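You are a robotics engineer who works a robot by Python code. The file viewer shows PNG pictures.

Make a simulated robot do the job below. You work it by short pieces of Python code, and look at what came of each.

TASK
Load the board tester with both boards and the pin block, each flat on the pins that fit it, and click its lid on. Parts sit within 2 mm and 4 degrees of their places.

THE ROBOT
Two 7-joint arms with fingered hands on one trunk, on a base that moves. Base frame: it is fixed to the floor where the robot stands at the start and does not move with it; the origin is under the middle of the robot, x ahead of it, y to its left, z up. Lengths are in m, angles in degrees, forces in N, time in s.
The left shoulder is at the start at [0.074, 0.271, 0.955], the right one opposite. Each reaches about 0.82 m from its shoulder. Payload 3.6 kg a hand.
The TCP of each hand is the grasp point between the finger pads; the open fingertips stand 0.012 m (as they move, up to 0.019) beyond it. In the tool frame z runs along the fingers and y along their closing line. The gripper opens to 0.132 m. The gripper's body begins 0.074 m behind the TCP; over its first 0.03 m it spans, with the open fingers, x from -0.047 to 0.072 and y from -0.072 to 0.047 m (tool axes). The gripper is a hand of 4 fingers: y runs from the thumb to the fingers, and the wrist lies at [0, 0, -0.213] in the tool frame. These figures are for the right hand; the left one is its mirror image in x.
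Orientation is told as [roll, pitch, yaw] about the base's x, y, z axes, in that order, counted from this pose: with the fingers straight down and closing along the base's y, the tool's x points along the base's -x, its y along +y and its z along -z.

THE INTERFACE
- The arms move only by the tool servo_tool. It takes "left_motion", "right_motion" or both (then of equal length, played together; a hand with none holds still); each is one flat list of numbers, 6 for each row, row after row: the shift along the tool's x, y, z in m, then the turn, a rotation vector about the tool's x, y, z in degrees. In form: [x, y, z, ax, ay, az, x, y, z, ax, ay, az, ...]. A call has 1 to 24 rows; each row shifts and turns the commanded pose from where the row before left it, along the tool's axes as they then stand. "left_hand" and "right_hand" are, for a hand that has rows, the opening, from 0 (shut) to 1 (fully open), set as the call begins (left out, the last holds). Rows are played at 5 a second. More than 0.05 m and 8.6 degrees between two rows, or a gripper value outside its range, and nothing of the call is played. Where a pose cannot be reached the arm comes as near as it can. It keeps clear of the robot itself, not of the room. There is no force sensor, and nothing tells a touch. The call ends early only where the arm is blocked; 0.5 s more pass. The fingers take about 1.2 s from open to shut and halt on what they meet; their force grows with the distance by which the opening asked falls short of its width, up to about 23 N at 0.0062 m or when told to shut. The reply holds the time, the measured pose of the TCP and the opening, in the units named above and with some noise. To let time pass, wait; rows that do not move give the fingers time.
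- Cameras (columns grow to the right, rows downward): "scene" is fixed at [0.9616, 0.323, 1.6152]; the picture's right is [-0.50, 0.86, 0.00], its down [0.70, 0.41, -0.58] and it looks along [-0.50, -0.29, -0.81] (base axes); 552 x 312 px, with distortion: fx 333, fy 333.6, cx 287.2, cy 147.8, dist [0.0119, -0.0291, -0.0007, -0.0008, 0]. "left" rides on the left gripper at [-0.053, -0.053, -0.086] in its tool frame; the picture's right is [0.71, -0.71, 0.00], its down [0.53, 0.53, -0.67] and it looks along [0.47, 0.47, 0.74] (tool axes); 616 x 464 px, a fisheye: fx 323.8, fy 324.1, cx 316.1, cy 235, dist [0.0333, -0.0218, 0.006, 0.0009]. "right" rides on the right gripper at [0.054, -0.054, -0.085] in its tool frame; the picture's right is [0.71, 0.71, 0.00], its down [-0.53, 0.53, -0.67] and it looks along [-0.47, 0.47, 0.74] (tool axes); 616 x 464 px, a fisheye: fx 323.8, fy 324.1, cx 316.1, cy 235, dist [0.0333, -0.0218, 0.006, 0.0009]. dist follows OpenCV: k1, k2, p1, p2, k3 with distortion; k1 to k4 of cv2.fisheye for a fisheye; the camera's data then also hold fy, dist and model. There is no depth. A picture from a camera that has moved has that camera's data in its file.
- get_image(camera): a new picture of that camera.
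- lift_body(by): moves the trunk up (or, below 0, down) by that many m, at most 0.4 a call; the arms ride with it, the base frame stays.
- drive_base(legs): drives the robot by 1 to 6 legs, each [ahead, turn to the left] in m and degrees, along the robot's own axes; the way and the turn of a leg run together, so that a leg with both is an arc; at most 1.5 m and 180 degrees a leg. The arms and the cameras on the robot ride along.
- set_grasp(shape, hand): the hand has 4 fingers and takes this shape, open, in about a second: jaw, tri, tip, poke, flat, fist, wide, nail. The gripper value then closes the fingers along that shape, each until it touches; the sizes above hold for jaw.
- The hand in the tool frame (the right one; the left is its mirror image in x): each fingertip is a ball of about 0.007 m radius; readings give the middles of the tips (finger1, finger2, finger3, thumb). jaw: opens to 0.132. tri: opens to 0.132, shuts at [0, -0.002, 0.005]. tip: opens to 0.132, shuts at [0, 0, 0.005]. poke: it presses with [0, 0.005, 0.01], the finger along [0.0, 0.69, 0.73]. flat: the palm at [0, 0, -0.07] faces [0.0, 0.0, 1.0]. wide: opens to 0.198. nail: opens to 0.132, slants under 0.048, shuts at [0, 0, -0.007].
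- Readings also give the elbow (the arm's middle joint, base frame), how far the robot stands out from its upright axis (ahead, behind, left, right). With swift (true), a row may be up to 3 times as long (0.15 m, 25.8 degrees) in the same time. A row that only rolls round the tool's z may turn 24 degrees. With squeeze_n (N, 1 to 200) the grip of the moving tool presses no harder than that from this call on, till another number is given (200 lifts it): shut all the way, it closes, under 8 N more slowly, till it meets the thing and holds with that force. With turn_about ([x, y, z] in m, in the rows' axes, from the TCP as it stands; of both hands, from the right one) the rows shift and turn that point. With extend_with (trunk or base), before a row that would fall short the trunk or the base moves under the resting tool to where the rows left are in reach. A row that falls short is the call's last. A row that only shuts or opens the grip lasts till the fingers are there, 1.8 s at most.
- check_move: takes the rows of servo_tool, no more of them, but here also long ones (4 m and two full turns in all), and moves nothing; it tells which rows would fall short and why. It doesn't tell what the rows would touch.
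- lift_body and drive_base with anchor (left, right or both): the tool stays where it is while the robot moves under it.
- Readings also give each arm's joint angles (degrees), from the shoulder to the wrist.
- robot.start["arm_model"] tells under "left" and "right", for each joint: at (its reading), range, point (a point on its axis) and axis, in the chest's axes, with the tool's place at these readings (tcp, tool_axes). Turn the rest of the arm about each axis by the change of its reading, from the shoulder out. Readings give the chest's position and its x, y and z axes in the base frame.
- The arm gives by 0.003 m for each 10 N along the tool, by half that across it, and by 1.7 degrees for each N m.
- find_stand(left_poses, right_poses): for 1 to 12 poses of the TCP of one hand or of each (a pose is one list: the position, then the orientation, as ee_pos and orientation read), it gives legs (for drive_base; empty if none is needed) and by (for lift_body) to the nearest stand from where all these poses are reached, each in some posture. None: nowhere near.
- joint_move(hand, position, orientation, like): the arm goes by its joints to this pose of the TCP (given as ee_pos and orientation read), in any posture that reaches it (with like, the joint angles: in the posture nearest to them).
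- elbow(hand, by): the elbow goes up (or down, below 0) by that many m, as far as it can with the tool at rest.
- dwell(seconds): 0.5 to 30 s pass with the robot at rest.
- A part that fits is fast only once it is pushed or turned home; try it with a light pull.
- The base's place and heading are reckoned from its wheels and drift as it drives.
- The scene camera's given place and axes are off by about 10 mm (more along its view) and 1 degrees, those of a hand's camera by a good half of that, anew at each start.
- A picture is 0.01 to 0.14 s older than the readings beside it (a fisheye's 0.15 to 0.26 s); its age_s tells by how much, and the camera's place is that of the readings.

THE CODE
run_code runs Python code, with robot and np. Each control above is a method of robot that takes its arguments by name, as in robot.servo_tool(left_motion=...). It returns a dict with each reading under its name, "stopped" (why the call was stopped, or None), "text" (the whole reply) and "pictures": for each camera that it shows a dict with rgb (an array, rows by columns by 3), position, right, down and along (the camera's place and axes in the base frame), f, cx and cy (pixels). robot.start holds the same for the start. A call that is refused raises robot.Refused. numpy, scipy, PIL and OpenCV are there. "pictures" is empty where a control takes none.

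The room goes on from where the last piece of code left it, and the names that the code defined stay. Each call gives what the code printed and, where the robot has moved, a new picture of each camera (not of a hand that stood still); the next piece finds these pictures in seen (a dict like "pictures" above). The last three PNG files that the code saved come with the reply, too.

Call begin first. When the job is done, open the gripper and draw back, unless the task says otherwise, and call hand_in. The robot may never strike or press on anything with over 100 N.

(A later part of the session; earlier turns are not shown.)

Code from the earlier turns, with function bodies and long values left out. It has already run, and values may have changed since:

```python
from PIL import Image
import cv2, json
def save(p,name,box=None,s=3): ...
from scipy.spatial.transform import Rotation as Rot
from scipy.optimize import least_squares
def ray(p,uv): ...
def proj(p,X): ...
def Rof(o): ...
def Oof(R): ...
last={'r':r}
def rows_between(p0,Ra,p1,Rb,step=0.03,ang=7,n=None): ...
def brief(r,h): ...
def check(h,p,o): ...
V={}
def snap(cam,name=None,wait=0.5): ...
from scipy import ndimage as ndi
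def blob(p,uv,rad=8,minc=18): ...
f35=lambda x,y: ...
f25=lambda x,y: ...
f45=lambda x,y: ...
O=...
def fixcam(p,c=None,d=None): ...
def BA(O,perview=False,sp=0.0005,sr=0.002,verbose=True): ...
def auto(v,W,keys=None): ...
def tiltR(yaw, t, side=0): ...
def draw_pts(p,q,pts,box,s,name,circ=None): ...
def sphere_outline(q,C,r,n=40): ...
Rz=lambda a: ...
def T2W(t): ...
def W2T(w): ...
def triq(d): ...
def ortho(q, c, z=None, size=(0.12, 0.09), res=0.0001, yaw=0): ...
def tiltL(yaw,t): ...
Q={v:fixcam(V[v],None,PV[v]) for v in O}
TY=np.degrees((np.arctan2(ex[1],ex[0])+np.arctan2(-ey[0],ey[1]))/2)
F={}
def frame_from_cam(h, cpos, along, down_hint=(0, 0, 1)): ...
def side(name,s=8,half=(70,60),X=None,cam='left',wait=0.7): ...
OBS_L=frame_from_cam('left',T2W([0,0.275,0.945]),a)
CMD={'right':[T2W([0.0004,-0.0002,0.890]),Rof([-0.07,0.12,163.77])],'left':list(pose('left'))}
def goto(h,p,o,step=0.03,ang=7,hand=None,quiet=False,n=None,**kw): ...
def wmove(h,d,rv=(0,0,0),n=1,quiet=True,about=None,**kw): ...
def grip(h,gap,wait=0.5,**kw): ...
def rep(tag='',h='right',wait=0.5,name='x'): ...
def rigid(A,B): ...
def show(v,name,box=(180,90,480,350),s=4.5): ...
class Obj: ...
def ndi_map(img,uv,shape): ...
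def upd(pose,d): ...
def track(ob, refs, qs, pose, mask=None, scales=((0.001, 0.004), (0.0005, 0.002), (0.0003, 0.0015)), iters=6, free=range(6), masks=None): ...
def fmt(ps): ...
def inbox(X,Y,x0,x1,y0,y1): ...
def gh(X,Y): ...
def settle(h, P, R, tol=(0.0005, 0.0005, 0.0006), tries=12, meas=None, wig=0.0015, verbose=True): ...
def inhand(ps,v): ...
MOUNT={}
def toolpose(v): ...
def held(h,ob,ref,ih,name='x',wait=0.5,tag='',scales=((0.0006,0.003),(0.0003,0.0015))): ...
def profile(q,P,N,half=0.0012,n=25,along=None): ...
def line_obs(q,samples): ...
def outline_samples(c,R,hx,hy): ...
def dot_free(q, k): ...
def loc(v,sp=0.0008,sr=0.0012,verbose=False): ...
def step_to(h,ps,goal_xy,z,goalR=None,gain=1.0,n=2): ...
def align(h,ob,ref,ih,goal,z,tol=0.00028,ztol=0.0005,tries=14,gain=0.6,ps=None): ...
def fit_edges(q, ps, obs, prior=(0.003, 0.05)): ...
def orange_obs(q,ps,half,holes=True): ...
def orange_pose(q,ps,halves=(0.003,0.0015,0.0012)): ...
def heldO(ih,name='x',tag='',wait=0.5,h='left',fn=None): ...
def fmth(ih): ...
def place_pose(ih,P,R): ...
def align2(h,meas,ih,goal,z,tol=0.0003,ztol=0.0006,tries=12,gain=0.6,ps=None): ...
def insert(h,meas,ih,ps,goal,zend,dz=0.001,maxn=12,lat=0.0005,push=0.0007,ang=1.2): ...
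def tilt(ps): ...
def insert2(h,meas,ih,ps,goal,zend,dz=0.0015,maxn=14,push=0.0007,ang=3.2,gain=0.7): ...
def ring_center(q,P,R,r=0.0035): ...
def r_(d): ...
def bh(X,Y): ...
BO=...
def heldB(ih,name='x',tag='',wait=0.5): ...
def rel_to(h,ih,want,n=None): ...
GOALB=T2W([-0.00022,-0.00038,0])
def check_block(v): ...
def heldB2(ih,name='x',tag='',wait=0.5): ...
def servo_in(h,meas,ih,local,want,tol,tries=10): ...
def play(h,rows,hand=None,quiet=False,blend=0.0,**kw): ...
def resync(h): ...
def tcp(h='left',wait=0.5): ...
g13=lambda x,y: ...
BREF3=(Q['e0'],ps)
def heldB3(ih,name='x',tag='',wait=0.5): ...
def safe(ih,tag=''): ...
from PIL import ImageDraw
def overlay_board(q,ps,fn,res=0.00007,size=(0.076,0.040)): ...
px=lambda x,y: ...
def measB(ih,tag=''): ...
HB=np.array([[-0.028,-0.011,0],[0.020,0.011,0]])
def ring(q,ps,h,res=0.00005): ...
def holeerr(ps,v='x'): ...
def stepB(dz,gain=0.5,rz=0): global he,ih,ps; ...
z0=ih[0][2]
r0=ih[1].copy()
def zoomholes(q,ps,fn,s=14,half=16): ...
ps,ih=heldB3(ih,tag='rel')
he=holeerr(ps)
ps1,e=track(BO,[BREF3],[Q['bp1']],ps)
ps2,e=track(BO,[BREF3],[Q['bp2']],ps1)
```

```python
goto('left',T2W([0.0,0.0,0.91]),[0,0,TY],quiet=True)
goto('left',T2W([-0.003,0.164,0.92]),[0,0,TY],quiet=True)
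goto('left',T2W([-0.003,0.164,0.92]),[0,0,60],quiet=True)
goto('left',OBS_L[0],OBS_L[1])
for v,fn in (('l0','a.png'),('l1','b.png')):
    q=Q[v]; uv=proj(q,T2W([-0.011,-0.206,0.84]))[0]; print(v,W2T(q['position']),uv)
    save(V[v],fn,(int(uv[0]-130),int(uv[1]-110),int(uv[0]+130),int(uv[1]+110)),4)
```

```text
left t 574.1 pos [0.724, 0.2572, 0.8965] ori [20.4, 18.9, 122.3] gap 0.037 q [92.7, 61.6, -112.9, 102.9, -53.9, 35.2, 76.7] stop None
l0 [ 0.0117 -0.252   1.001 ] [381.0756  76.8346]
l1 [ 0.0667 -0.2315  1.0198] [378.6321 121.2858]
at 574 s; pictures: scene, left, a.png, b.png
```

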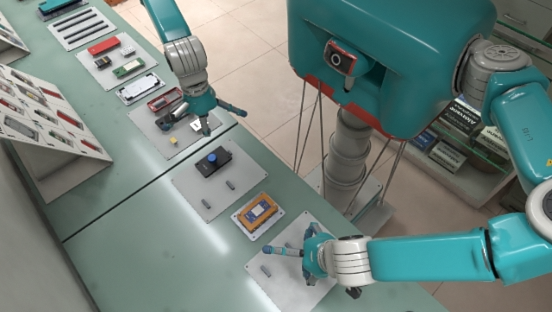

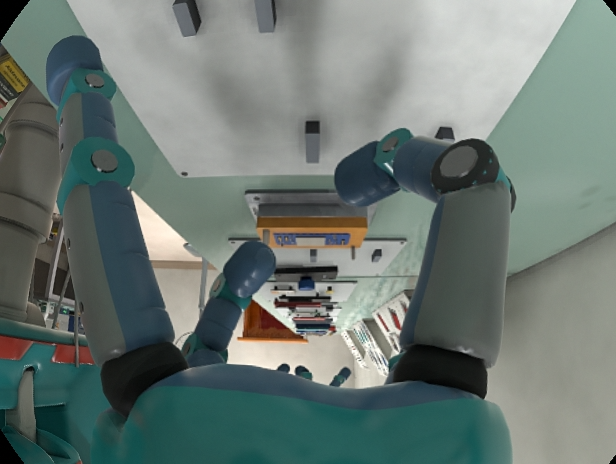

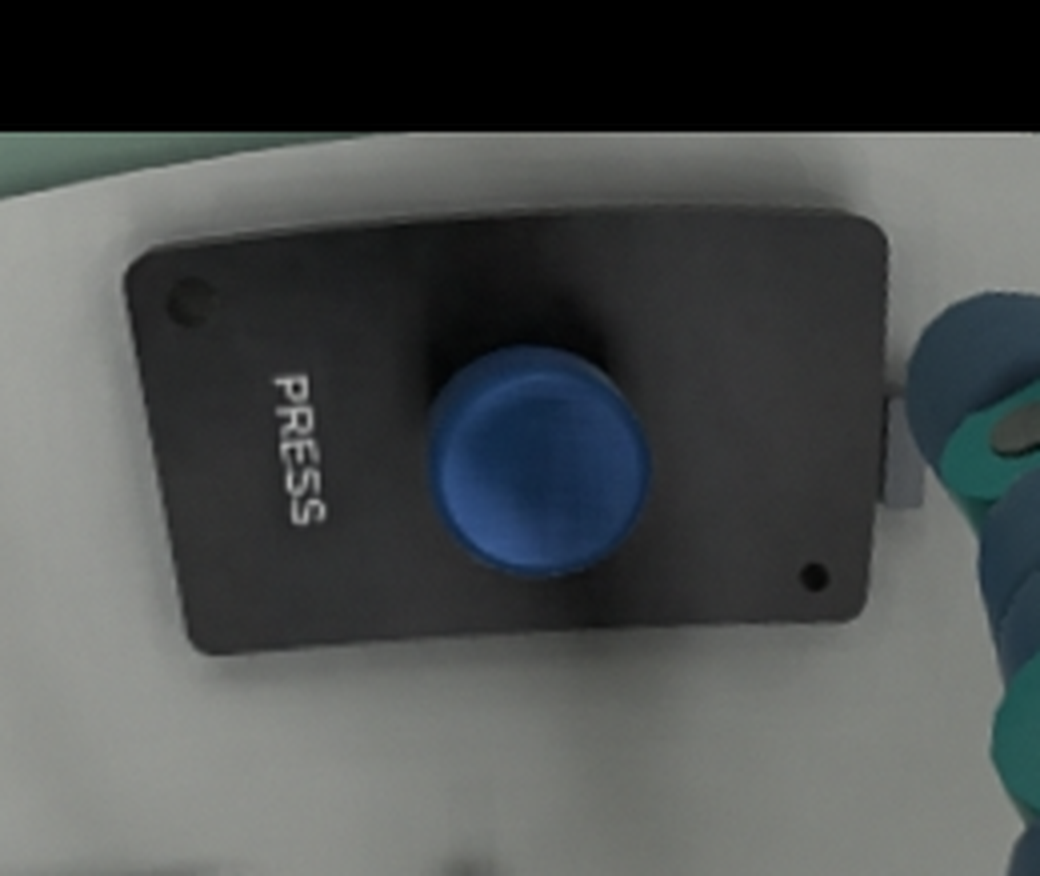

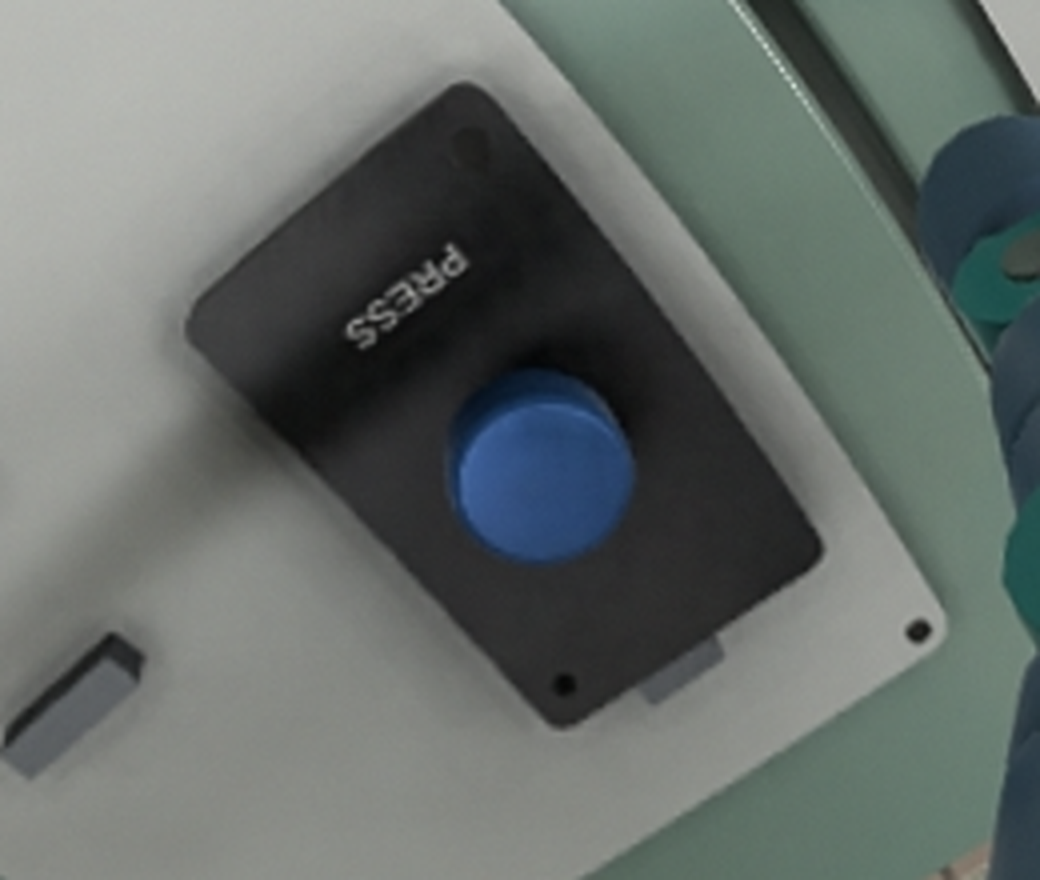

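```python
print(W2T(CMD['right'][0]),Oof(CMD['right'][1]), MOUNT)
print(last['r']['right_shape'],last['r']['right_joint angles'])
print([ (j['range']) for j in robot.start['arm_model']['right']['joints']] if isinstance(robot.start['arm_model']['right'],dict) and 'joints' in robot.start['arm_model']['right'] else robot.start['arm_model']['right'])
```

```text
[-0.03 -0.22  0.97] [  0.       0.     133.5763] {'right': (array([ 0.0461, -0.0511, -0.0914]), array([[ 0.7057, -0.5166, -0.4848],
       [ 0.7084,  0.5256,  0.4711],
       [ 0.0115, -0.6759,  0.7369]])), 'left': (array([-0.0505, -0.0569, -0.0947]), array([[ 0.7054,  0.5181,  0.4837],
       [-0.7088,  0.5228,  0.4737],
       [-0.0074, -0.677 ,  0.736 ]]))}
nail [86.5, 58.3, -81.8, 114.9, -86.3, 79.7, 14.9]
{'at': [159.21, 44.74, -101.98, 60.62, -35.26, 115.25, 142.26], 'range': [[-66.0, 170.0], [-23.0, 147.0], [-147.0, 147.0], [2.0, 144.0], [-164.0, 164.0], [-115.0, 115.0], [-172.0, 172.0]], 'point': [[0.0188, -0.2146, 0.0013], [0.0259, -0.2711, 0.0385], [0.0553, -0.2896, 0.1255], [0.1342, -0.3054, 0.3306], [0.1798, -0.2579, 0.4013], [0.2704, -0.1178, 0.5039], [0.2808, -0.1178, 0.4498]], 'axis': [[-0.0003, -0.9553, 0.2955], [0.9352, -0.1049, -0.3382], [0.3138, -0.197, 0.9288], [-0.8808, 0.3049, 0.3622], [0.4629, 0.7152, 0.5236], [-0.7766, 0.612, -0.1493], [0.1889, 0.0001, -0.982]], 'slides': [False, False, False, False, False, False, False], 'tcp': [0.3106, -0.1178, 0.2948], 'tool_axes': [[-0.982, 0.0, -0.1889], [0.0, 1.0, 0.0001], [0.1889, 0.0001, -0.982]]}
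at 574 s; pictures: none, as the robot has not moved
```

```python
last['r']=robot.set_grasp(shape='jaw',hand='right'); grip('right',0.132,squeeze_n=10)
KN=T2W([-0.0112,-0.2062,0.0])
for i,(yaw,z) in enumerate([(177,0.895),(132,0.885),(87,0.885),(20,0.89)]):
    goto('right',KN+[0,0,z],[0,0,yaw]); snap('right','m%d'%i); loc('m%d'%i,verbose=True)
ims=[np.array(V['m%d'%i]['rgb'])[0:330,130:500] for i in range(4)]
im=np.vstack([np.hstack(ims[:2]),np.hstack(ims[2:])]); save((255*(im/255.)**0.7).astype(np.uint8),'a.png',None,1.8)
```

```text
gap 0.1318 [[0.0737, -0.0006, 0.006], [0.0002, 0.0727, 0.0056], [-0.0726, -0.0003, 0.0058], [0.0002, -0.0729, 0.0047]]
right t 577.6 pos [0.6091, -0.0972, 0.8962] ori [0.2, 0.0, 176.9] gap 0.1318 q [81.4, 51.0, -86.9, 107.0, -93.4, 73.7, -29.5] stop None
m0 ['R1', 'R2'] lines 0 d [ 0.33 -1.24 -0.18] [-0.05 -0.   -0.02] res [-0.2  0.4  0.4 -0.3]
right t 579.8 pos [0.6095, -0.0975, 0.8873] ori [0.1, 0.2, 132.0] gap 0.1318 q [79.2, 50.3, -85.6, 106.6, -95.4, 74.5, 15.7] stop None
m1 ['A', 'R1'] lines 0 d [ 0.55 -0.3  -0.92] [-0.03 -0.01 -0.03] res [ 0.2 -0.4 -0.1  0.2]
right t 582.1 pos [0.609, -0.0973, 0.8868] ori [-0.1, -0.2, 86.9] gap 0.1318 q [78.6, 50.6, -84.7, 106.8, -95.4, 74.8, 60.6] stop None
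m2 ['C', 'R1', 'R2', 'R3'] lines 0 d [ 0.97 -0.37 -0.26] [-0.03  0.   -0.08] res [-0.6 -0.8 -0.5  0.6  1.1  0.  -0.1 -0.2]
right t 585.0 pos [0.6098, -0.0954, 0.8899] ori [0.0, -0.1, 19.6] gap 0.1318 q [77.7, 50.7, -82.4, 107.0, -95.7, 76.8, 127.6] stop None
m3 ['A', 'C', 'R2'] lines 0 d [ 0.28 -0.45 -0.17] [-0.02 -0.01 -0.01] res [ 0.7 -0.7 -0.5  0.3 -0.3  0.2]
at 585 s; pictures: scene, right, a.png
```

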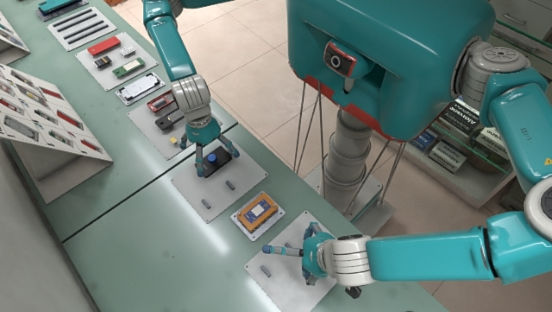

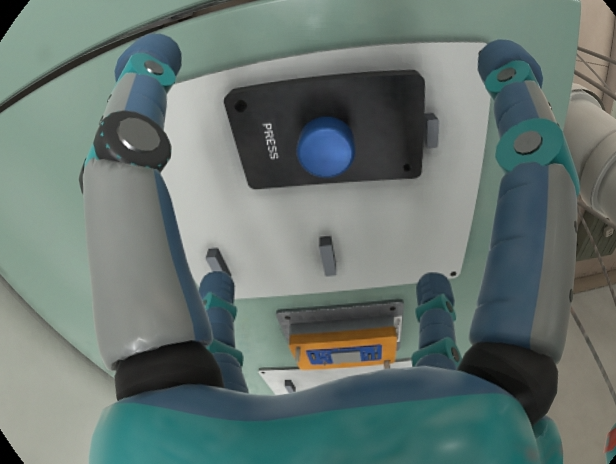

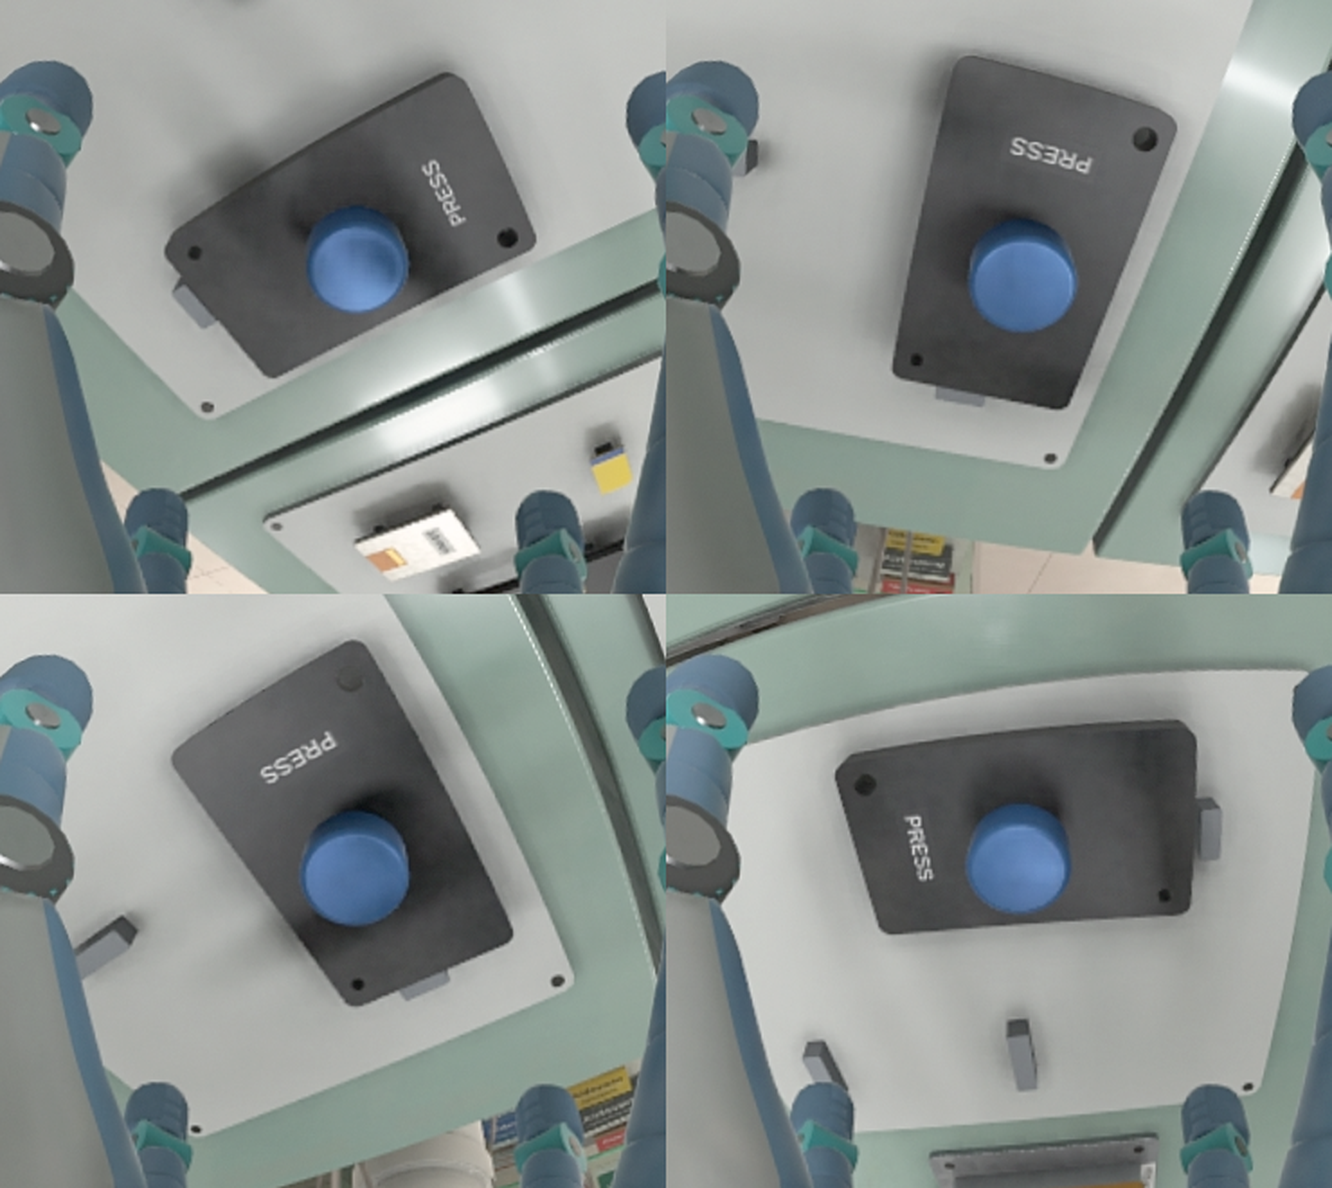

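```python
LD=dict(a=0.047,b=0.028,th=0.008)
def lid_samples():
    S=[]
    for x in np.arange(-0.040,0.0401,0.004):
        for s in (1,-1): S.append((np.array([x,s*LD['b'],0]),np.array([0,s,0.])))
    for y in np.arange(-0.021,0.0211,0.0035):
        for s in (1,-1): S.append((np.array([s*LD['a'],y,0]),np.array([s,0,0.])))
    return S
def lid_obs(q,ps,half,maskfn=None):
    p,R=ps; c=R.T@(q['position']-p); obs=[]
    for P,N in lid_samples():
        P=P.copy()
        if (c-P)@N>0: P[2]=-LD['th']
        uv0=proj(q,p+R@P)[0]
        if not(4<uv0[0]<611 and 4<uv0[1]<459): continue
        if maskfn is not None and not maskfn(uv0): continue
        t,pr=profile(q,p+R@P,R@N,half,int(half/0.00005)+1,along=R@np.cross(N,[0,0,1.]))
        g=pr.mean(1); k=max(2,len(g)//8); lo,hi=g[:k].mean(),g[-k:].mean(); ci=pr[:k].mean(0); co=pr[-k:].mean(0)
        if hi<lo*1.35+8 or lo>95 or (ci.max()-ci.min())>0.18*ci.mean()+3: continue
        if co[2]>co[0]*1.25: continue
        gs=np.gradient(ndi.gaussian_filter1d(g,1.5)); j=np.argmax(gs)
        if j<2 or j>len(g)-3: continue
        w=np.maximum(gs-0.4*gs[j],0); lab,_=ndi.label(w>0); w=w*(lab==lab[j]); cc=(w*t).sum()/w.sum()
        obs.append((P,N,proj(q,p+R@(P+cc*N))[0]))
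    return obs
def lid_pose(q,ps,halves=(0.003,0.0015,0.0012),maskfn=None):
    for half in halves:
        obs=lid_obs(q,ps,half,maskfn); ps,e=fit_edges(q,ps,obs)
    return ps,e,len(obs)
c0=(F['lid big']+F['lid small'])/2
LP=(c0,Rz(TY)@Rot.from_euler('z',178.8,degrees=True).as_matrix()@Rot.from_euler('y',-3.3,degrees=True).as_matrix())
print(W2T(LP[0]+LP[1]@[-0.039,0.021,0]),W2T(LP[0]+LP[1]@[0.039,-0.021,0]))
views=['m0','m1','m2','m3','l0','l1']
for v in views:
    ps,e,n=lid_pose(Q[v],LP); print(v,fmt(ps),'%.3f'%e,n)
# joint fit
for it in range(3):
    OB={v:lid_obs(Q[v],LP,0.0025 if it==0 else 0.0013) for v in views}
    def res(x):
        p,R=upd(LP,x[:6]); out=[]
        for i,v in enumerate(views):
            d=x[9+3*i:12+3*i]; q=Q[v]; ob=OB[v]
            P=np.array([o[0] for o in ob]);N=np.array([o[1] for o in ob]);D=ray(q,np.array([o[2] for o in ob]))
            P=P+N*np.where(N[:,0]!=0,x[6],x[7])[:,None]; P[:,2]=np.where(P[:,2]<0,P[:,2]-x[8],0)
            c=R.T@(q['position']+d-p); Dl=D@R; X=c+Dl*((P[:,2]-c[2])/Dl[:,2])[:,None]
            out+= [((X-P)*N).sum(1)/0.0001,d/0.00015]
        return np.concatenate(out)
    s=least_squares(res,np.zeros(9+3*len(views)),x_scale=1e-3,loss='soft_l1')
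    LP=upd(LP,s.x[:6]); LD['a']+=s.x[6]; LD['b']+=s.x[7]; LD['th']+=s.x[8]
    print(fmt(LP),{k:round(v*1000,2) for k,v in LD.items()},np.median(np.abs(s.fun)),(s.x[9:]*1000).round(2))
ims=[]
for v in ['m0','m1','m2','m3']:
    res_=0.00012; a=ortho(Q[v],LP[0],None,(0.104,0.064),res_,LP[1]); im=Image.fromarray((255*(a/255.)**0.6).astype(np.uint8)); d=ImageDraw.Draw(im)
    px=lambda x,y:(im.width/2-0.5-y/res_, im.height/2-0.5-x/res_)
    for hx,hy,r in [(-0.039,0.021,0.0038),(0.039,-0.021,0.0028)]:
        u,v_=px(hx,hy); d.ellipse([u-r/res_,v_-r/res_,u+r/res_,v_+r/res_],outline=(255,0,0))
    d.rectangle([px(LD['a'],LD['b']),px(-LD['a'],-LD['b'])],outline=(255,255,0)); ims.append(np.array(im))
Image.fromarray(np.hstack(ims)).save('a.png')
```

```text
[ 0.0268 -0.2281  0.8349] [-0.0502 -0.1845  0.8394]
m0 [ -11.57 -206.11  837.97] [ -0.37  -3.04 178.87] 0.022 67
m1 [ -11.64 -206.47  837.42] [ -0.39  -3.25 178.73] 0.040 66
m2 [ -11.55 -206.32  837.46] [  0.11  -3.23 178.82] 0.032 68
m3 [ -11.86 -206.67  837.51] [ -0.32  -3.29 178.81] 0.038 63
l0 [ -11.69 -206.08  837.44] [  0.55  -3.45 179.02] 0.062 59
l1 [ -11.69 -206.32  837.36] [  0.22  -3.11 178.88] 0.037 68
[ -11.74 -206.35  837.39] [ -0.14  -3.13 178.81] {'a': np.float64(47.05), 'b': np.float64(27.99), 'th': np.float64(8.45)} 0.3631607599480918 [-0.15 -0.06 -0.25  0.03  0.1   0.04 -0.1   0.02  0.01  0.23  0.12 -0.01 -0.01 -0.14 -0.04  0.05 -0.04  0.23]
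[ -11.73 -206.34  837.37] [ -0.15  -3.13 178.81] {'a': np.float64(47.05), 'b': np.float64(27.99), 'th': np.float64(8.51)} 0.35444333573796116 [-0.15 -0.05 -0.28  0.03  0.11  0.01 -0.1   0.02 -0.02  0.19  0.1   0.03 -0.02 -0.17 -0.    0.06 -0.04  0.19]
[ -11.73 -206.34  837.37] [ -0.15  -3.13 178.81] {'a': np.float64(47.05), 'b': np.float64(27.99), 'th': np.float64(8.51)} 0.344559521403779 [-0.15 -0.05 -0.28  0.03  0.11  0.01 -0.1   0.02 -0.02  0.2   0.1   0.03 -0.02 -0.17 -0.    0.06 -0.04  0.19]
at 585 s; pictures: none, as the robot has not moved
```

View /tmp/a.png

```text
The path /tmp/a.png does not exist. Please provide a valid path.
```

```python
save(np.hstack(ims),'lid_ov.png',None,0.8)
```

```text
at 585 s; pictures: lid_ov.png
```

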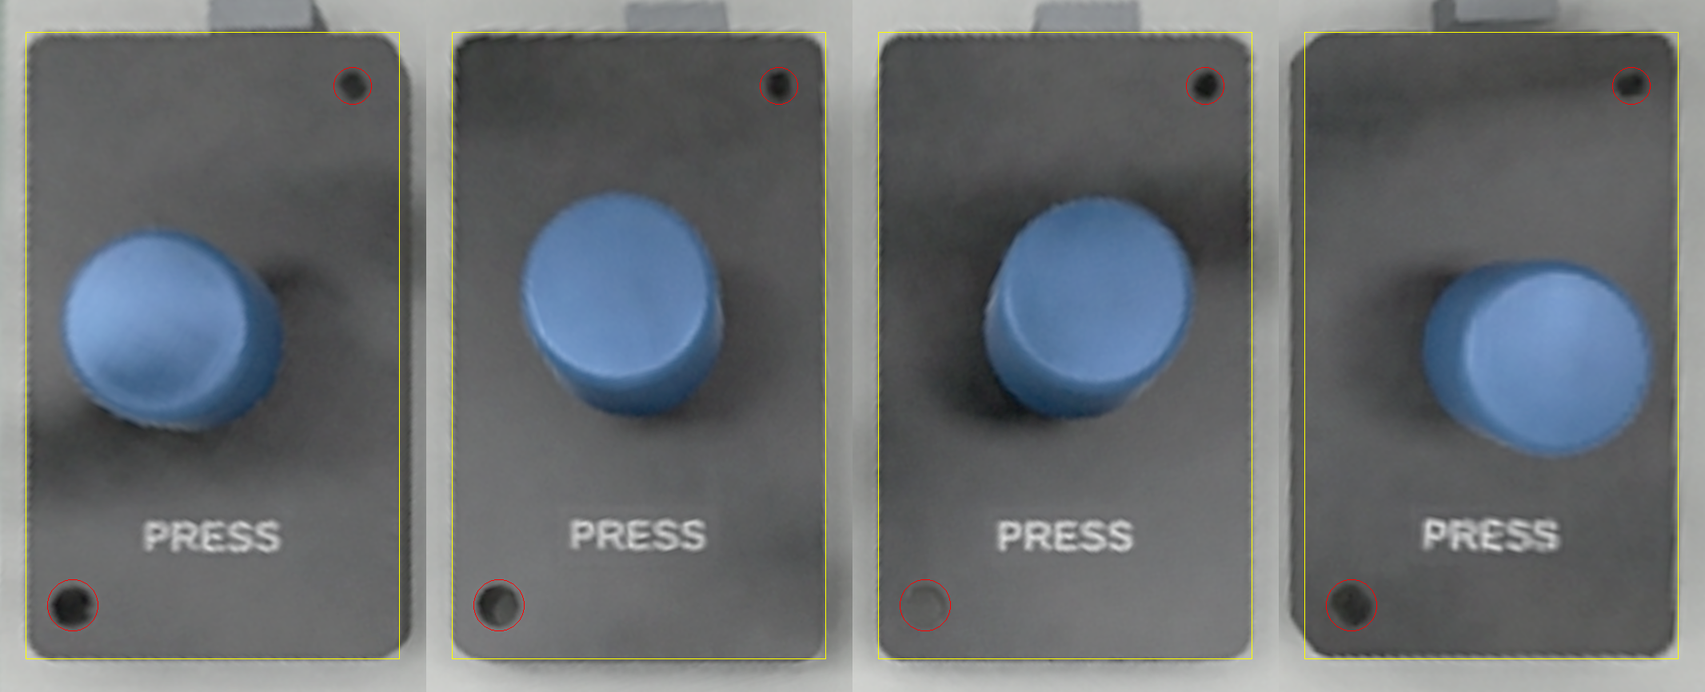

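```python
LD.update(a=0.047,b=0.028,th=0.0085)
def heldL(ih,tag='',name='x',wait=0.5): return heldO(ih,name=name,tag=tag,wait=wait,h='right',fn=lid_pose)
RG=LP[1]@Rz(-TY)@Rof([0,0,283.7+TY]); print(Oof(RG))
goto('right',KN+[0,0,0.89],[0,0,55],quiet=True)
goto('right',LP[0]+LP[1]@[0,0,0.040],RG)
grip('right',0.038,wait=1.0)
snap('right','x'); loc('x'); ps,e,n=lid_pose(Q['x'],LP); ih=inhand(ps,'x'); print(fmt(ps),fmth(ih),e,n)
```

```text
[ 3.0067 -0.8864 86.0565]
right t 588.4 pos [0.6094, -0.0969, 0.8789] ori [3.0, -0.8, 86.1] gap 0.1318 q [77.1, 49.3, -83.5, 103.4, -93.0, 76.3, 58.2] stop None
gap 0.0372 [[0.026, -0.0003, 0.0056], [0.0001, 0.0261, 0.0063], [-0.0253, 0.0001, 0.0059], [0.0008, -0.0261, 0.0045]]
[ -11.6  -206.21  837.39] [  0.14  -3.18 178.77] inhand [ 0.36 -1.17 40.85] [   0.26   -0.24 -103.6 ] 0.033806594172673676 51
at 592 s; pictures: scene, right
```

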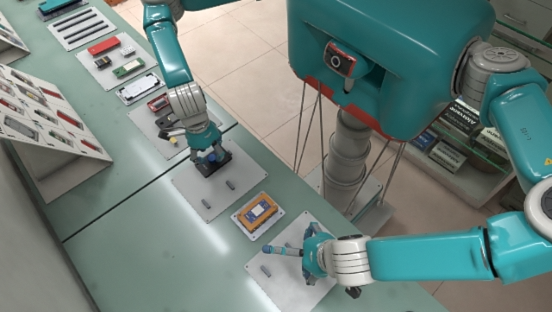

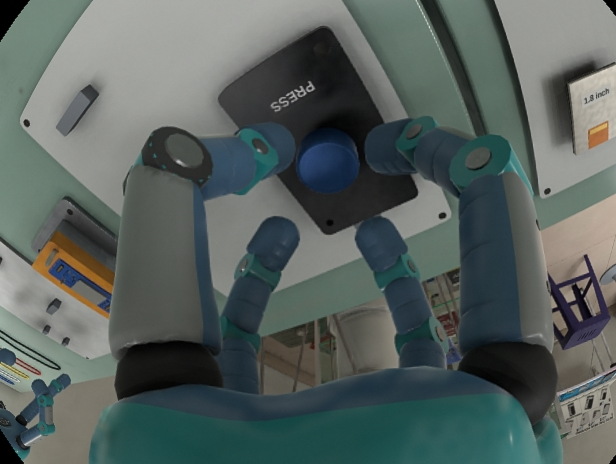

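```python
d=ih[0]-np.array([0,0,0.024]); play('right',[list(d/4)+[0,0,0]]*4,quiet=True)
ps,ih=heldL((ih[0]-d,ih[1]))
ps,ih,ok=servo_in('right',heldL,ih,[0,0,0],[0,0,0.0145],np.array([0.0007,0.0007,0.0007]),tries=6)
save((255*(V['x']['rgb']/255.)**0.7).astype(np.uint8),'a.png',(150,20,500,340),3.2)
```

```text
cmd [  -9.2 -206.5  860.4] tcp [  -9.43 -205.72  861.53] obj [ -11.55 -206.24  837.27] [  0.06  -3.37 178.82] inhand [ 0.39  0.99 24.33] [   0.16   -0.46 -103.58] fit 0.04 46 gap 0.0372 ['C', 'R1', 'R3']
 cmd [ -10.6 -207.1  851.7] tcp [ -11.44 -206.84  852.16] obj [ -11.63 -206.17  836.91] [  0.02  -3.78 178.78] inhand [-0.46 -0.73 15.24] [   0.2    -0.78 -103.58] fit 0.04 43 gap 0.0372 ['C', 'R1']
 cmd [ -10.2 -206.7  851.1] tcp [ -10.68 -206.11  851.2 ] obj [ -11.22 -205.53  836.79] [  0.15  -3.56 178.94] inhand [-0.49 -0.32 14.42] [   0.24   -0.6  -103.57] fit 0.03 44 gap 0.0372 ['C']
ok [-0.4908 -0.3171 -0.0831]
at 596 s; pictures: scene, right, a.png
```

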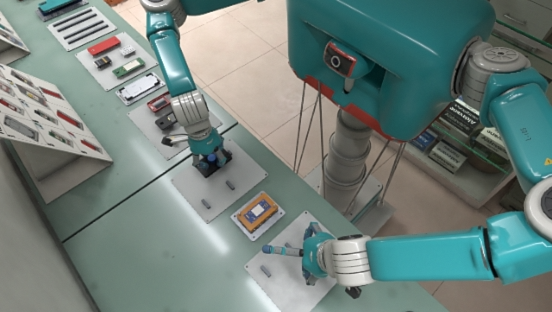

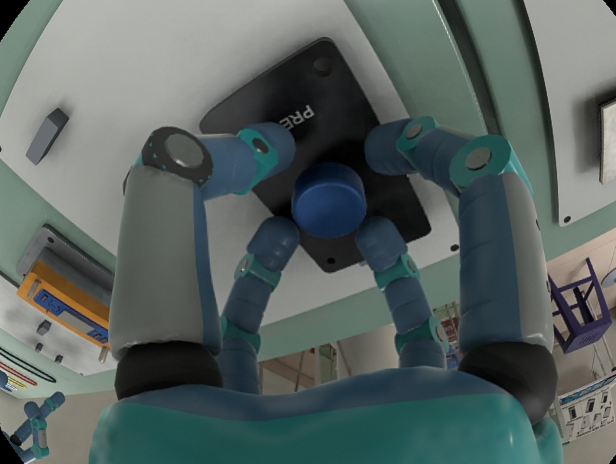

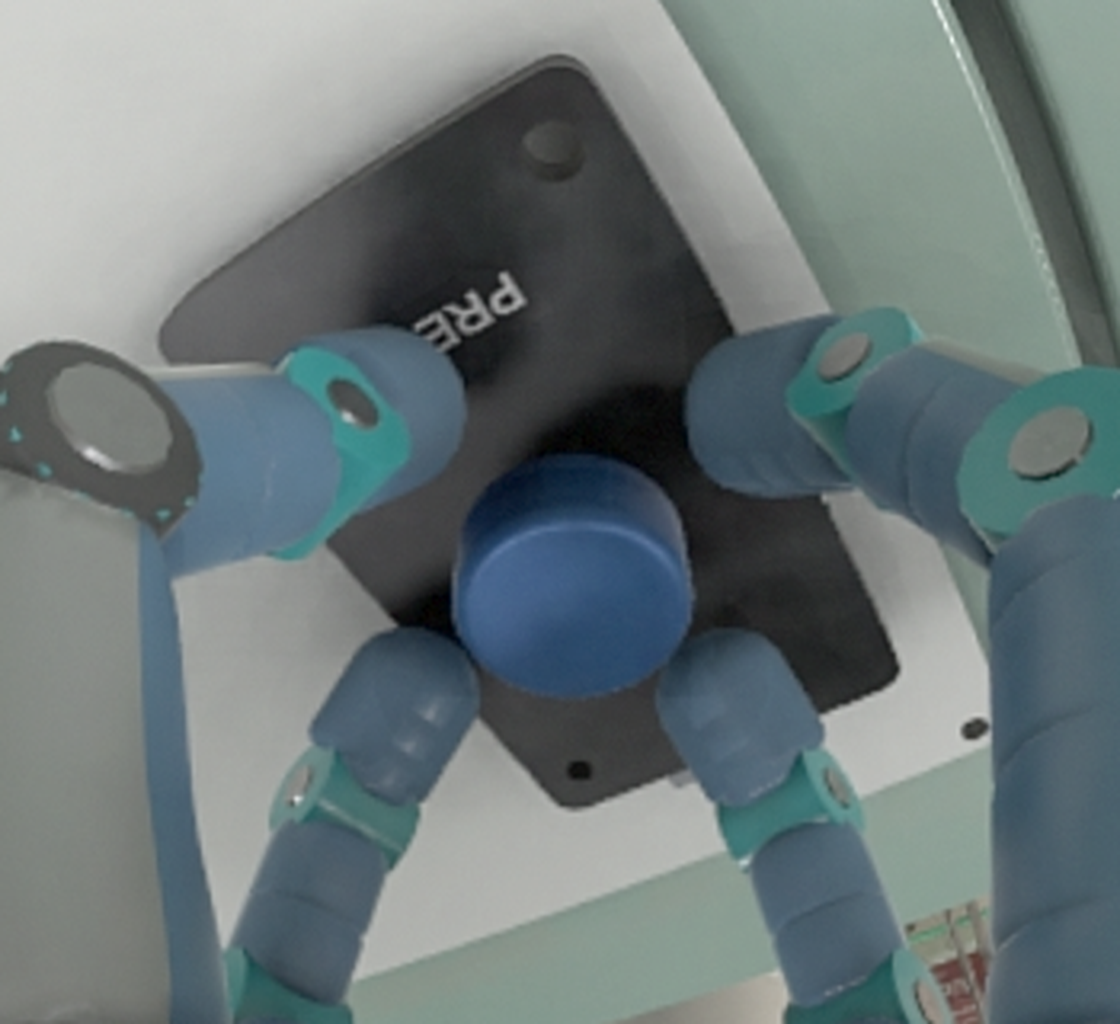

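```python
grip('right',0.0,wait=1.2,squeeze_n=10)
ps,ih=heldL(ih,'shut')
wmove('right',[0,0,0.004],n=2); ps,ih=heldL(ih,'u1')
wmove('right',[0,0,0.008],n=3); ps,ih=heldL(ih,'u2')
print(last['r']['right_fingertips'])
save((255*(V['x']['rgb']/255.)**0.7).astype(np.uint8),'a.png',(150,20,500,340),3.2)
```

```text
gap 0.0205 [[0.0169, 0.0006, 0.0055], [-0.0002, 0.0166, 0.0054], [-0.0169, -0.0004, 0.0058], [-0.0001, -0.0163, 0.0054]]
shut cmd [ -10.2 -206.7  851.1] tcp [ -10.47 -206.18  850.97] obj [ -10.9  -205.49  836.63] [   0.3    -3.82 -179.98] inhand [-0.57 -0.45 14.35] [   0.44   -0.86 -102.48] fit 0.04 37 gap 0.0205 ['C']
u1 cmd [ -10.2 -206.7  855.1] tcp [ -10.2  -206.43  855.64] obj [  -9.26 -205.85  841.76] [   0.84   -4.72 -179.47] inhand [-0.17 -1.73 13.81] [   1.04   -1.76 -101.94] fit 0.11 39 gap 0.0205 ['C', 'L2']
u2 cmd [ -10.2 -206.7  863.1] tcp [ -10.71 -206.83  863.98] obj [  -8.68 -206.44  850.69] [   1.37   -5.29 -179.04] inhand [ 0.23 -2.73 13.17] [   1.55   -2.31 -101.39] fit 0.12 32 gap 0.0205 ['C', 'R3']
[[0.0169, 0.0006, 0.0055], [-0.0002, 0.0166, 0.0054], [-0.0169, -0.0004, 0.0058], [-0.0001, -0.0163, 0.0054]]
at 602 s; pictures: scene, right, a.png
```

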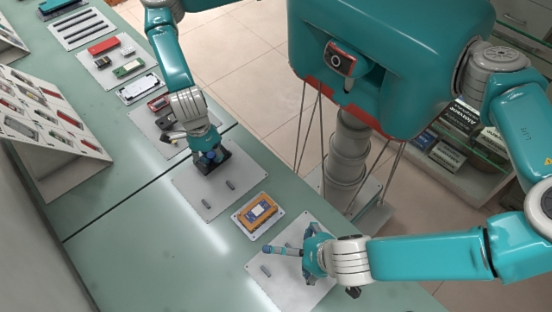

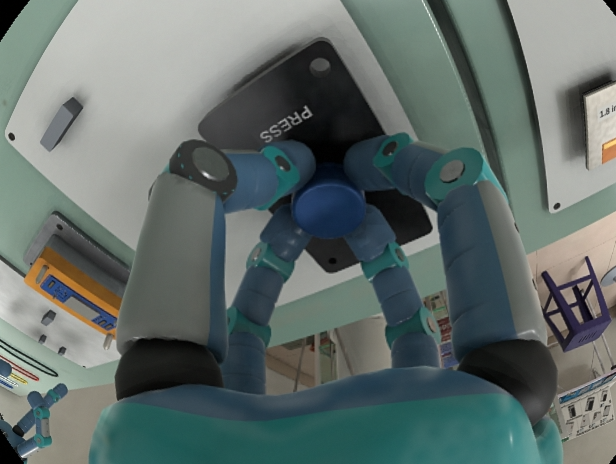

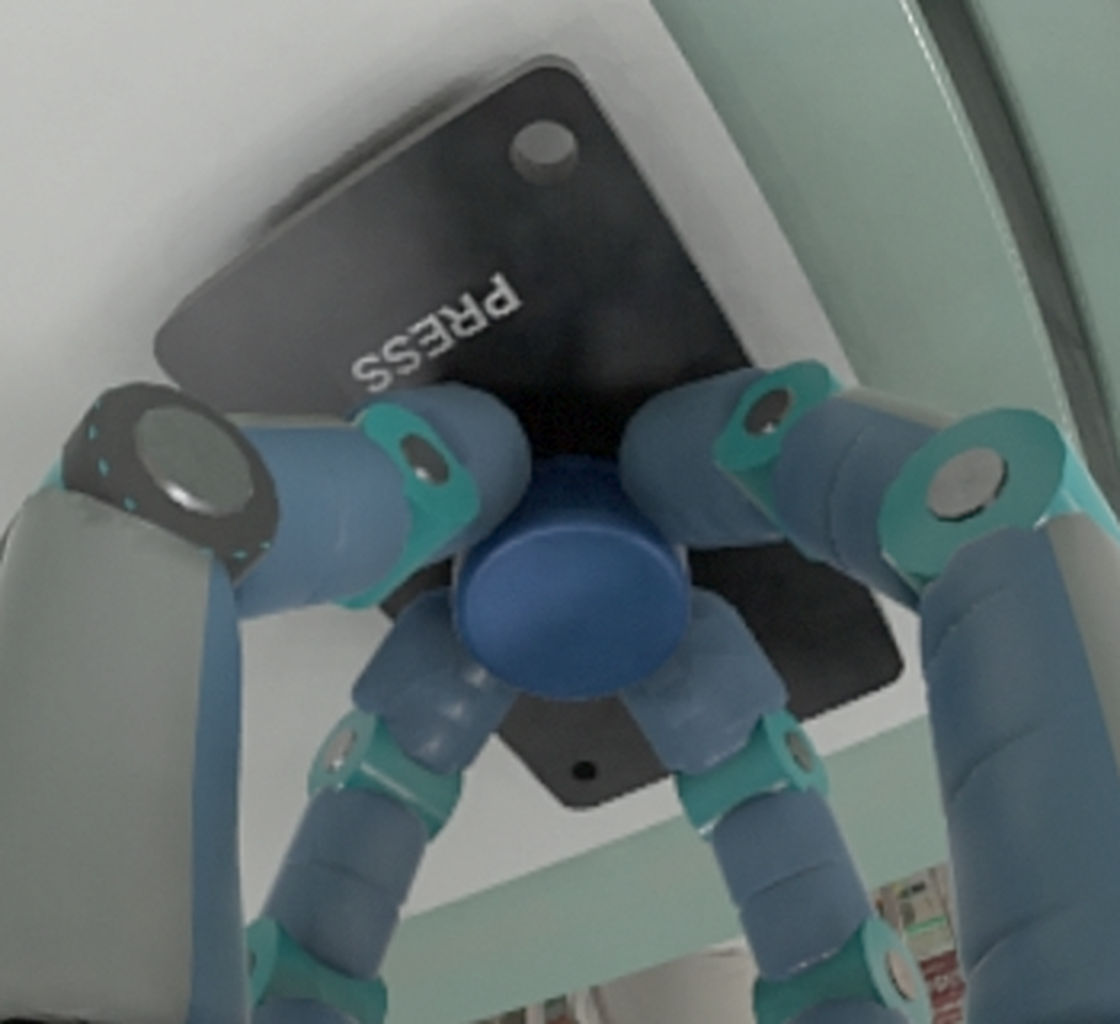

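```python
V['k0']=V['x']; loc('k0')
goto('right',KN+[0,0,0.885],[0,0,86.1],step=0.008,ang=1.5,quiet=True)
snap('right','k1'); loc('k1')
for y in (146,206,266):
    goto('right',KN+[0,0,0.885],[0,0,y],ang=6)
snap('right','k2'); loc('k2')
ims=[np.array(V[v]['rgb'])[20:300,180:460] for v in ('k1','k2')]
save((255*(np.hstack(ims)/255.)**0.7).astype(np.uint8),'b.png',None,3)
```

```text
right t 605.8 pos [0.6098, -0.0965, 0.8855] ori [0.1, 0.1, 146.0] gap 0.0205 q [79.1, 50.3, -85.3, 106.7, -95.3, 74.7, 1.6] stop None
right t 608.4 pos [0.6094, -0.0972, 0.8854] ori [0.1, 0.2, -154.1] gap 0.0204 q [80.0, 50.5, -86.9, 106.7, -95.0, 73.2, -58.2] stop None
right t 610.9 pos [0.6092, -0.097, 0.8849] ori [0.2, 0.0, -94.1] gap 0.0204 q [81.9, 50.6, -88.8, 106.8, -93.8, 72.1, -118.2] stop None
at 611 s; pictures: scene, right, b.png
```

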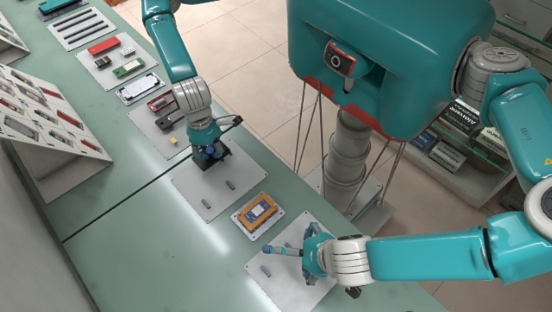

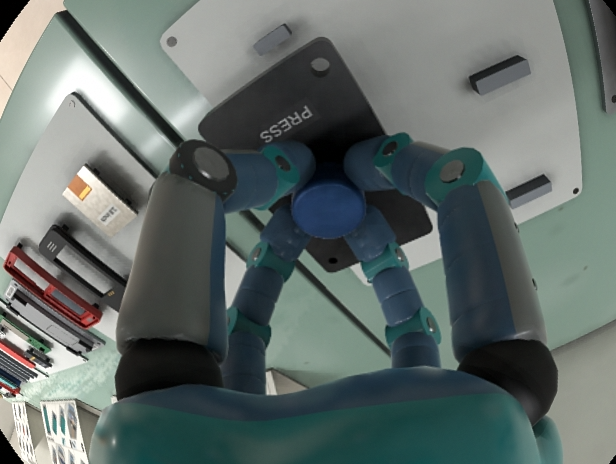

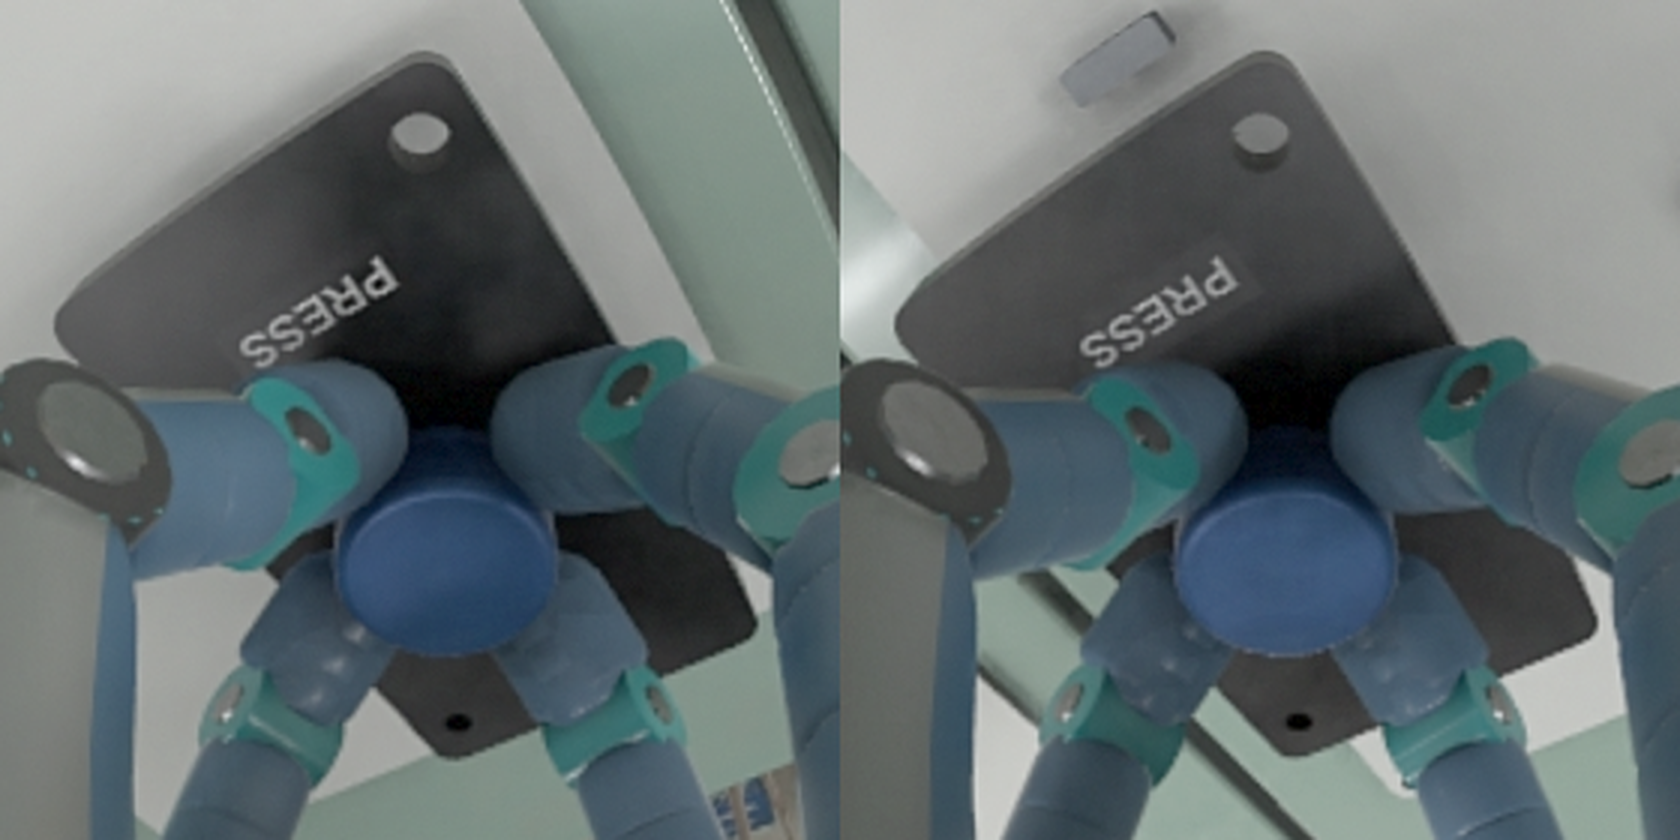

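```python
TXT=[np.array([-0.0285,0.0055,0]),np.array([-0.0285,-0.0055,0])]
def patch(q,ps,P,size,res=0.00005):
    a=ortho(q,ps[0]+ps[1]@P,None,size,res,ps[1]).astype(np.float32).mean(2)
    return ndi.gaussian_filter(a,4)-ndi.gaussian_filter(a,30)
TREF=[np.mean([patch(Q[v],LP,P,(0.006,0.010)) for v in ('m0','m1','m2','m3')],0) for P in TXT]
def text_obs(q,ps):
    out=[]
    for P,T_ in zip(TXT,TREF):
        a=patch(q,ps,P,(0.011,0.015)); c=cv2.matchTemplate(a,T_,cv2.TM_CCOEFF_NORMED); i,j=np.unravel_index(np.argmax(c),c.shape)
        if c.max()<0.6: continue
        X=P+np.array([-(i-(c.shape[0]-1)/2),-(j-(c.shape[1]-1)/2),0])*0.00005
        uv=proj(q,ps[0]+ps[1]@X)[0]
        out+=[(P,np.array([1.,0,0]),uv),(P,np.array([0,1.,0]),uv)]*4
    return out
def small_obs(q,ps):
    P=np.array([0.039,-0.021,0]); b=blob(q,proj(q,ps[0]+ps[1]@P)[0],rad=8,minc=8)
    return [] if b is None else [(P,np.array([1.,0,0]),b),(P,np.array([0,1.,0]),b)]*4
def outer_obs(q,ps,half):
    p,R=ps; c=R.T@(q['position']-p); obs=[]
    for P,N in lid_samples():
        P=P.copy(); near=(c-P)@N>0
        if near: P[2]=-LD['th']
        t,pr=profile(q,p+R@P,R@N,half,int(half/0.00005)+1,along=R@np.cross(N,[0,0,1.]))
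        g=pr.mean(1); k=max(2,len(g)//8); lo,hi=g[:k].mean(),g[-k:].mean(); ci=pr[:k].mean(0); co=pr[-k:].mean(0)
        if hi<lo*1.3+8 or lo>110 or (ci.max()-ci.min())>0.2*ci.mean()+3 or co[2]>co[0]*1.2: continue
        gs=np.gradient(ndi.gaussian_filter1d(g,1.2)); pk=[j for j in range(2,len(g)-2) if gs[j]>=gs[j-1] and gs[j]>gs[j+1] and gs[j]>0.45*gs.max()]
        if not pk: continue
        j=pk[-1] if near else int(np.argmax(gs)); sl=slice(max(j-3,0),j+4); w=np.maximum(gs[sl]-0.5*gs[j],0); cc=(w*t[sl]).sum()/w.sum()
        obs.append((P,N,proj(q,p+R@(P+cc*N))[0]))
    return obs
def lid_pose2(q,ps,halves=(0.002,0.0012,0.001),dbg=False):
    for half in halves:
        obs=outer_obs(q,ps,half)+text_obs(q,ps)+small_obs(q,ps); ps,e=fit_edges(q,ps,obs)
    if dbg:
        for P,N,uv in obs:
            c=ps[1].T@(q['position']-ps[0]); D=ray(q,uv[None])[0]@ps[1]; X=c+D*(P[2]-c[2])/D[2]; print(tuple((P*1000).round().astype(int).tolist()),round(float((X-P)@N*1000),2),end='; ')
        print()
    return ps,e,len(obs)
def overlay_lid(q,ps,fn,res_=0.0001):
    a=ortho(q,ps[0],None,(0.104,0.066),res_,ps[1]); im=Image.fromarray((255*(a/255.)**0.6).astype(np.uint8)); d=ImageDraw.Draw(im)
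    px=lambda x,y:(im.width/2-0.5-y/res_, im.height/2-0.5-x/res_)
    for hx,hy,r in [(-0.039,0.021,0.0036),(0.039,-0.021,0.0026)]:
        u,v_=px(hx,hy); d.ellipse([u-r/res_,v_-r/res_,u+r/res_,v_+r/res_],outline=(255,0,0))
    d.rectangle([px(LD['a'],LD['b']),px(-LD['a'],-LD['b'])],outline=(255,255,0))
    if fn: im.save(fn)
    return np.array(im)
IH0=(np.array([-0.00057,-0.00045,0.01435]),None)
ims=[]
for v in ('k0','k1','k2'):
    P,R=toolpose(v); Rl=Rot.from_euler('z',1.1,degrees=True).as_matrix(); ih0=(np.array([-0.0005,-0.0004,0.0146]),RG.T@LP[1]@Rl)
    ps,e,n=lid_pose2(Q[v],(P+R@ih0[0],R@ih0[1]),dbg=(v=='k1')); ih=inhand(ps,v); print(v,fmt(ps),fmth(ih),e,n,list(O[v]))
    ims.append(overlay_lid(Q[v],ps,None))
save(np.hstack(ims[1:]),'c.png',None,1)
for v in ('m0','m1','m2','m3'):
    ps_,e,n=lid_pose2(Q[v],LP); print(v,fmt(ps_),e,n)
```

```text
k0 [ -11.56 -206.05  849.55] [  0.18  -3.46 179.91] inhand [-0.76 -0.06 14.45] [   0.31   -0.48 -102.43] 0.025564256597825075 53 ['C', 'R3']
(-40, 28, -8) 0.04; (-36, 28, -8) -0.03; (-36, -28, 0) 0.02; (-32, 28, -8) -0.02; (-28, 28, -8) -0.01; (-28, -28, 0) -0.32; (-24, 28, -8) -0.01; (-20, 28, -8) -0.11; (-16, 28, -8) -0.28; (-12, 28, -8) -0.02; (-8, 28, -8) -0.11; (-4, 28, -8) -0.11; (0, -28, 0) -0.11; (28, -28, 0) -0.02; (32, -28, 0) -0.11; (36, -28, 0) -0.0; (40, 28, -8) -0.1; (40, -28, 0) -0.09; (47, -21, 0) 0.11; (-47, -21, -8) 0.07; (47, -18, 0) 0.02; (-47, -18, -8) 0.07; (47, -14, 0) -0.07; (-47, -14, -8) 0.05; (-47, -11, -8) 0.02; (-47, -7, -8) 0.07; (-47, -4, -8) 0.04; (-47, 0, -8) 0.05; (-47, 3, -8) 0.06; (-47, 7, -8) 0.03; (-47, 10, -8) 0.06; (47, 14, 0) -0.07; (-47, 14, -8) 0.02; (47, 17, 0) 0.01; (-47, 17, -8) 0.06; (47, 21, 0) 0.1; (-47, 21, -8) 0.02; (-28, 6, 0) 0.06; (-28, 6, 0) 0.05; (-28, 6, 0) 0.06;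 (-28, 6, 0) 0.05; (-28, 6, 0) 0.06; (-28, 6, 0) 0.05; (-28, 6, 0) 0.06; (-28, 6, 0) 0.05; (-28, -6, 0) 0.06; (-28, -6, 0) 0.0; (-28, -6, 0) 0.06; (-28, -6, 0) 0.0; (-28, -6, 0) 0.06; (-28, -6, 0) 0.0; (-28, -6, 0) 0.06; (-28, -6, 0) 0.0; (39, -21, 0) 0.02; (39, -21, 0) -0.01; (39, -21, 0) 0.02; (39, -21, 0) -0.01; (39, -21, 0) 0.02; (39, -21, 0) -0.01; (39, -21, 0) 0.02; (39, -21, 0) -0.01; 
k1 [ -11.18 -205.62  872.35] [   0.39   -0.04 -179.96] inhand [-0.36 -0.35 13.65] [   0.19    0.06 -102.48] 0.04607753388479428 61 ['C', 'R3']
k2 [ -11.9  -206.09  872.38] [ 0.13  0.12 -0.15] inhand [-0.25 -0.35 13.65] [   0.32    0.21 -102.46] 0.03349851886329941 63 ['R1', 'R3']
m0 [ -11.58 -206.22  837.81] [ -0.42  -3.05 178.84] 0.023336067360300167 92
m1 [ -11.76 -206.44  837.42] [ -0.21  -3.07 178.79] 0.05188962775914442 90
m2 [ -11.62 -206.31  837.49] [  0.16  -3.12 178.81] 0.04801763347635733 92
m3 [ -11.88 -206.51  837.56] [  0.18  -3.22 178.84] 0.07681683206453571 87
at 611 s; pictures: c.png
```

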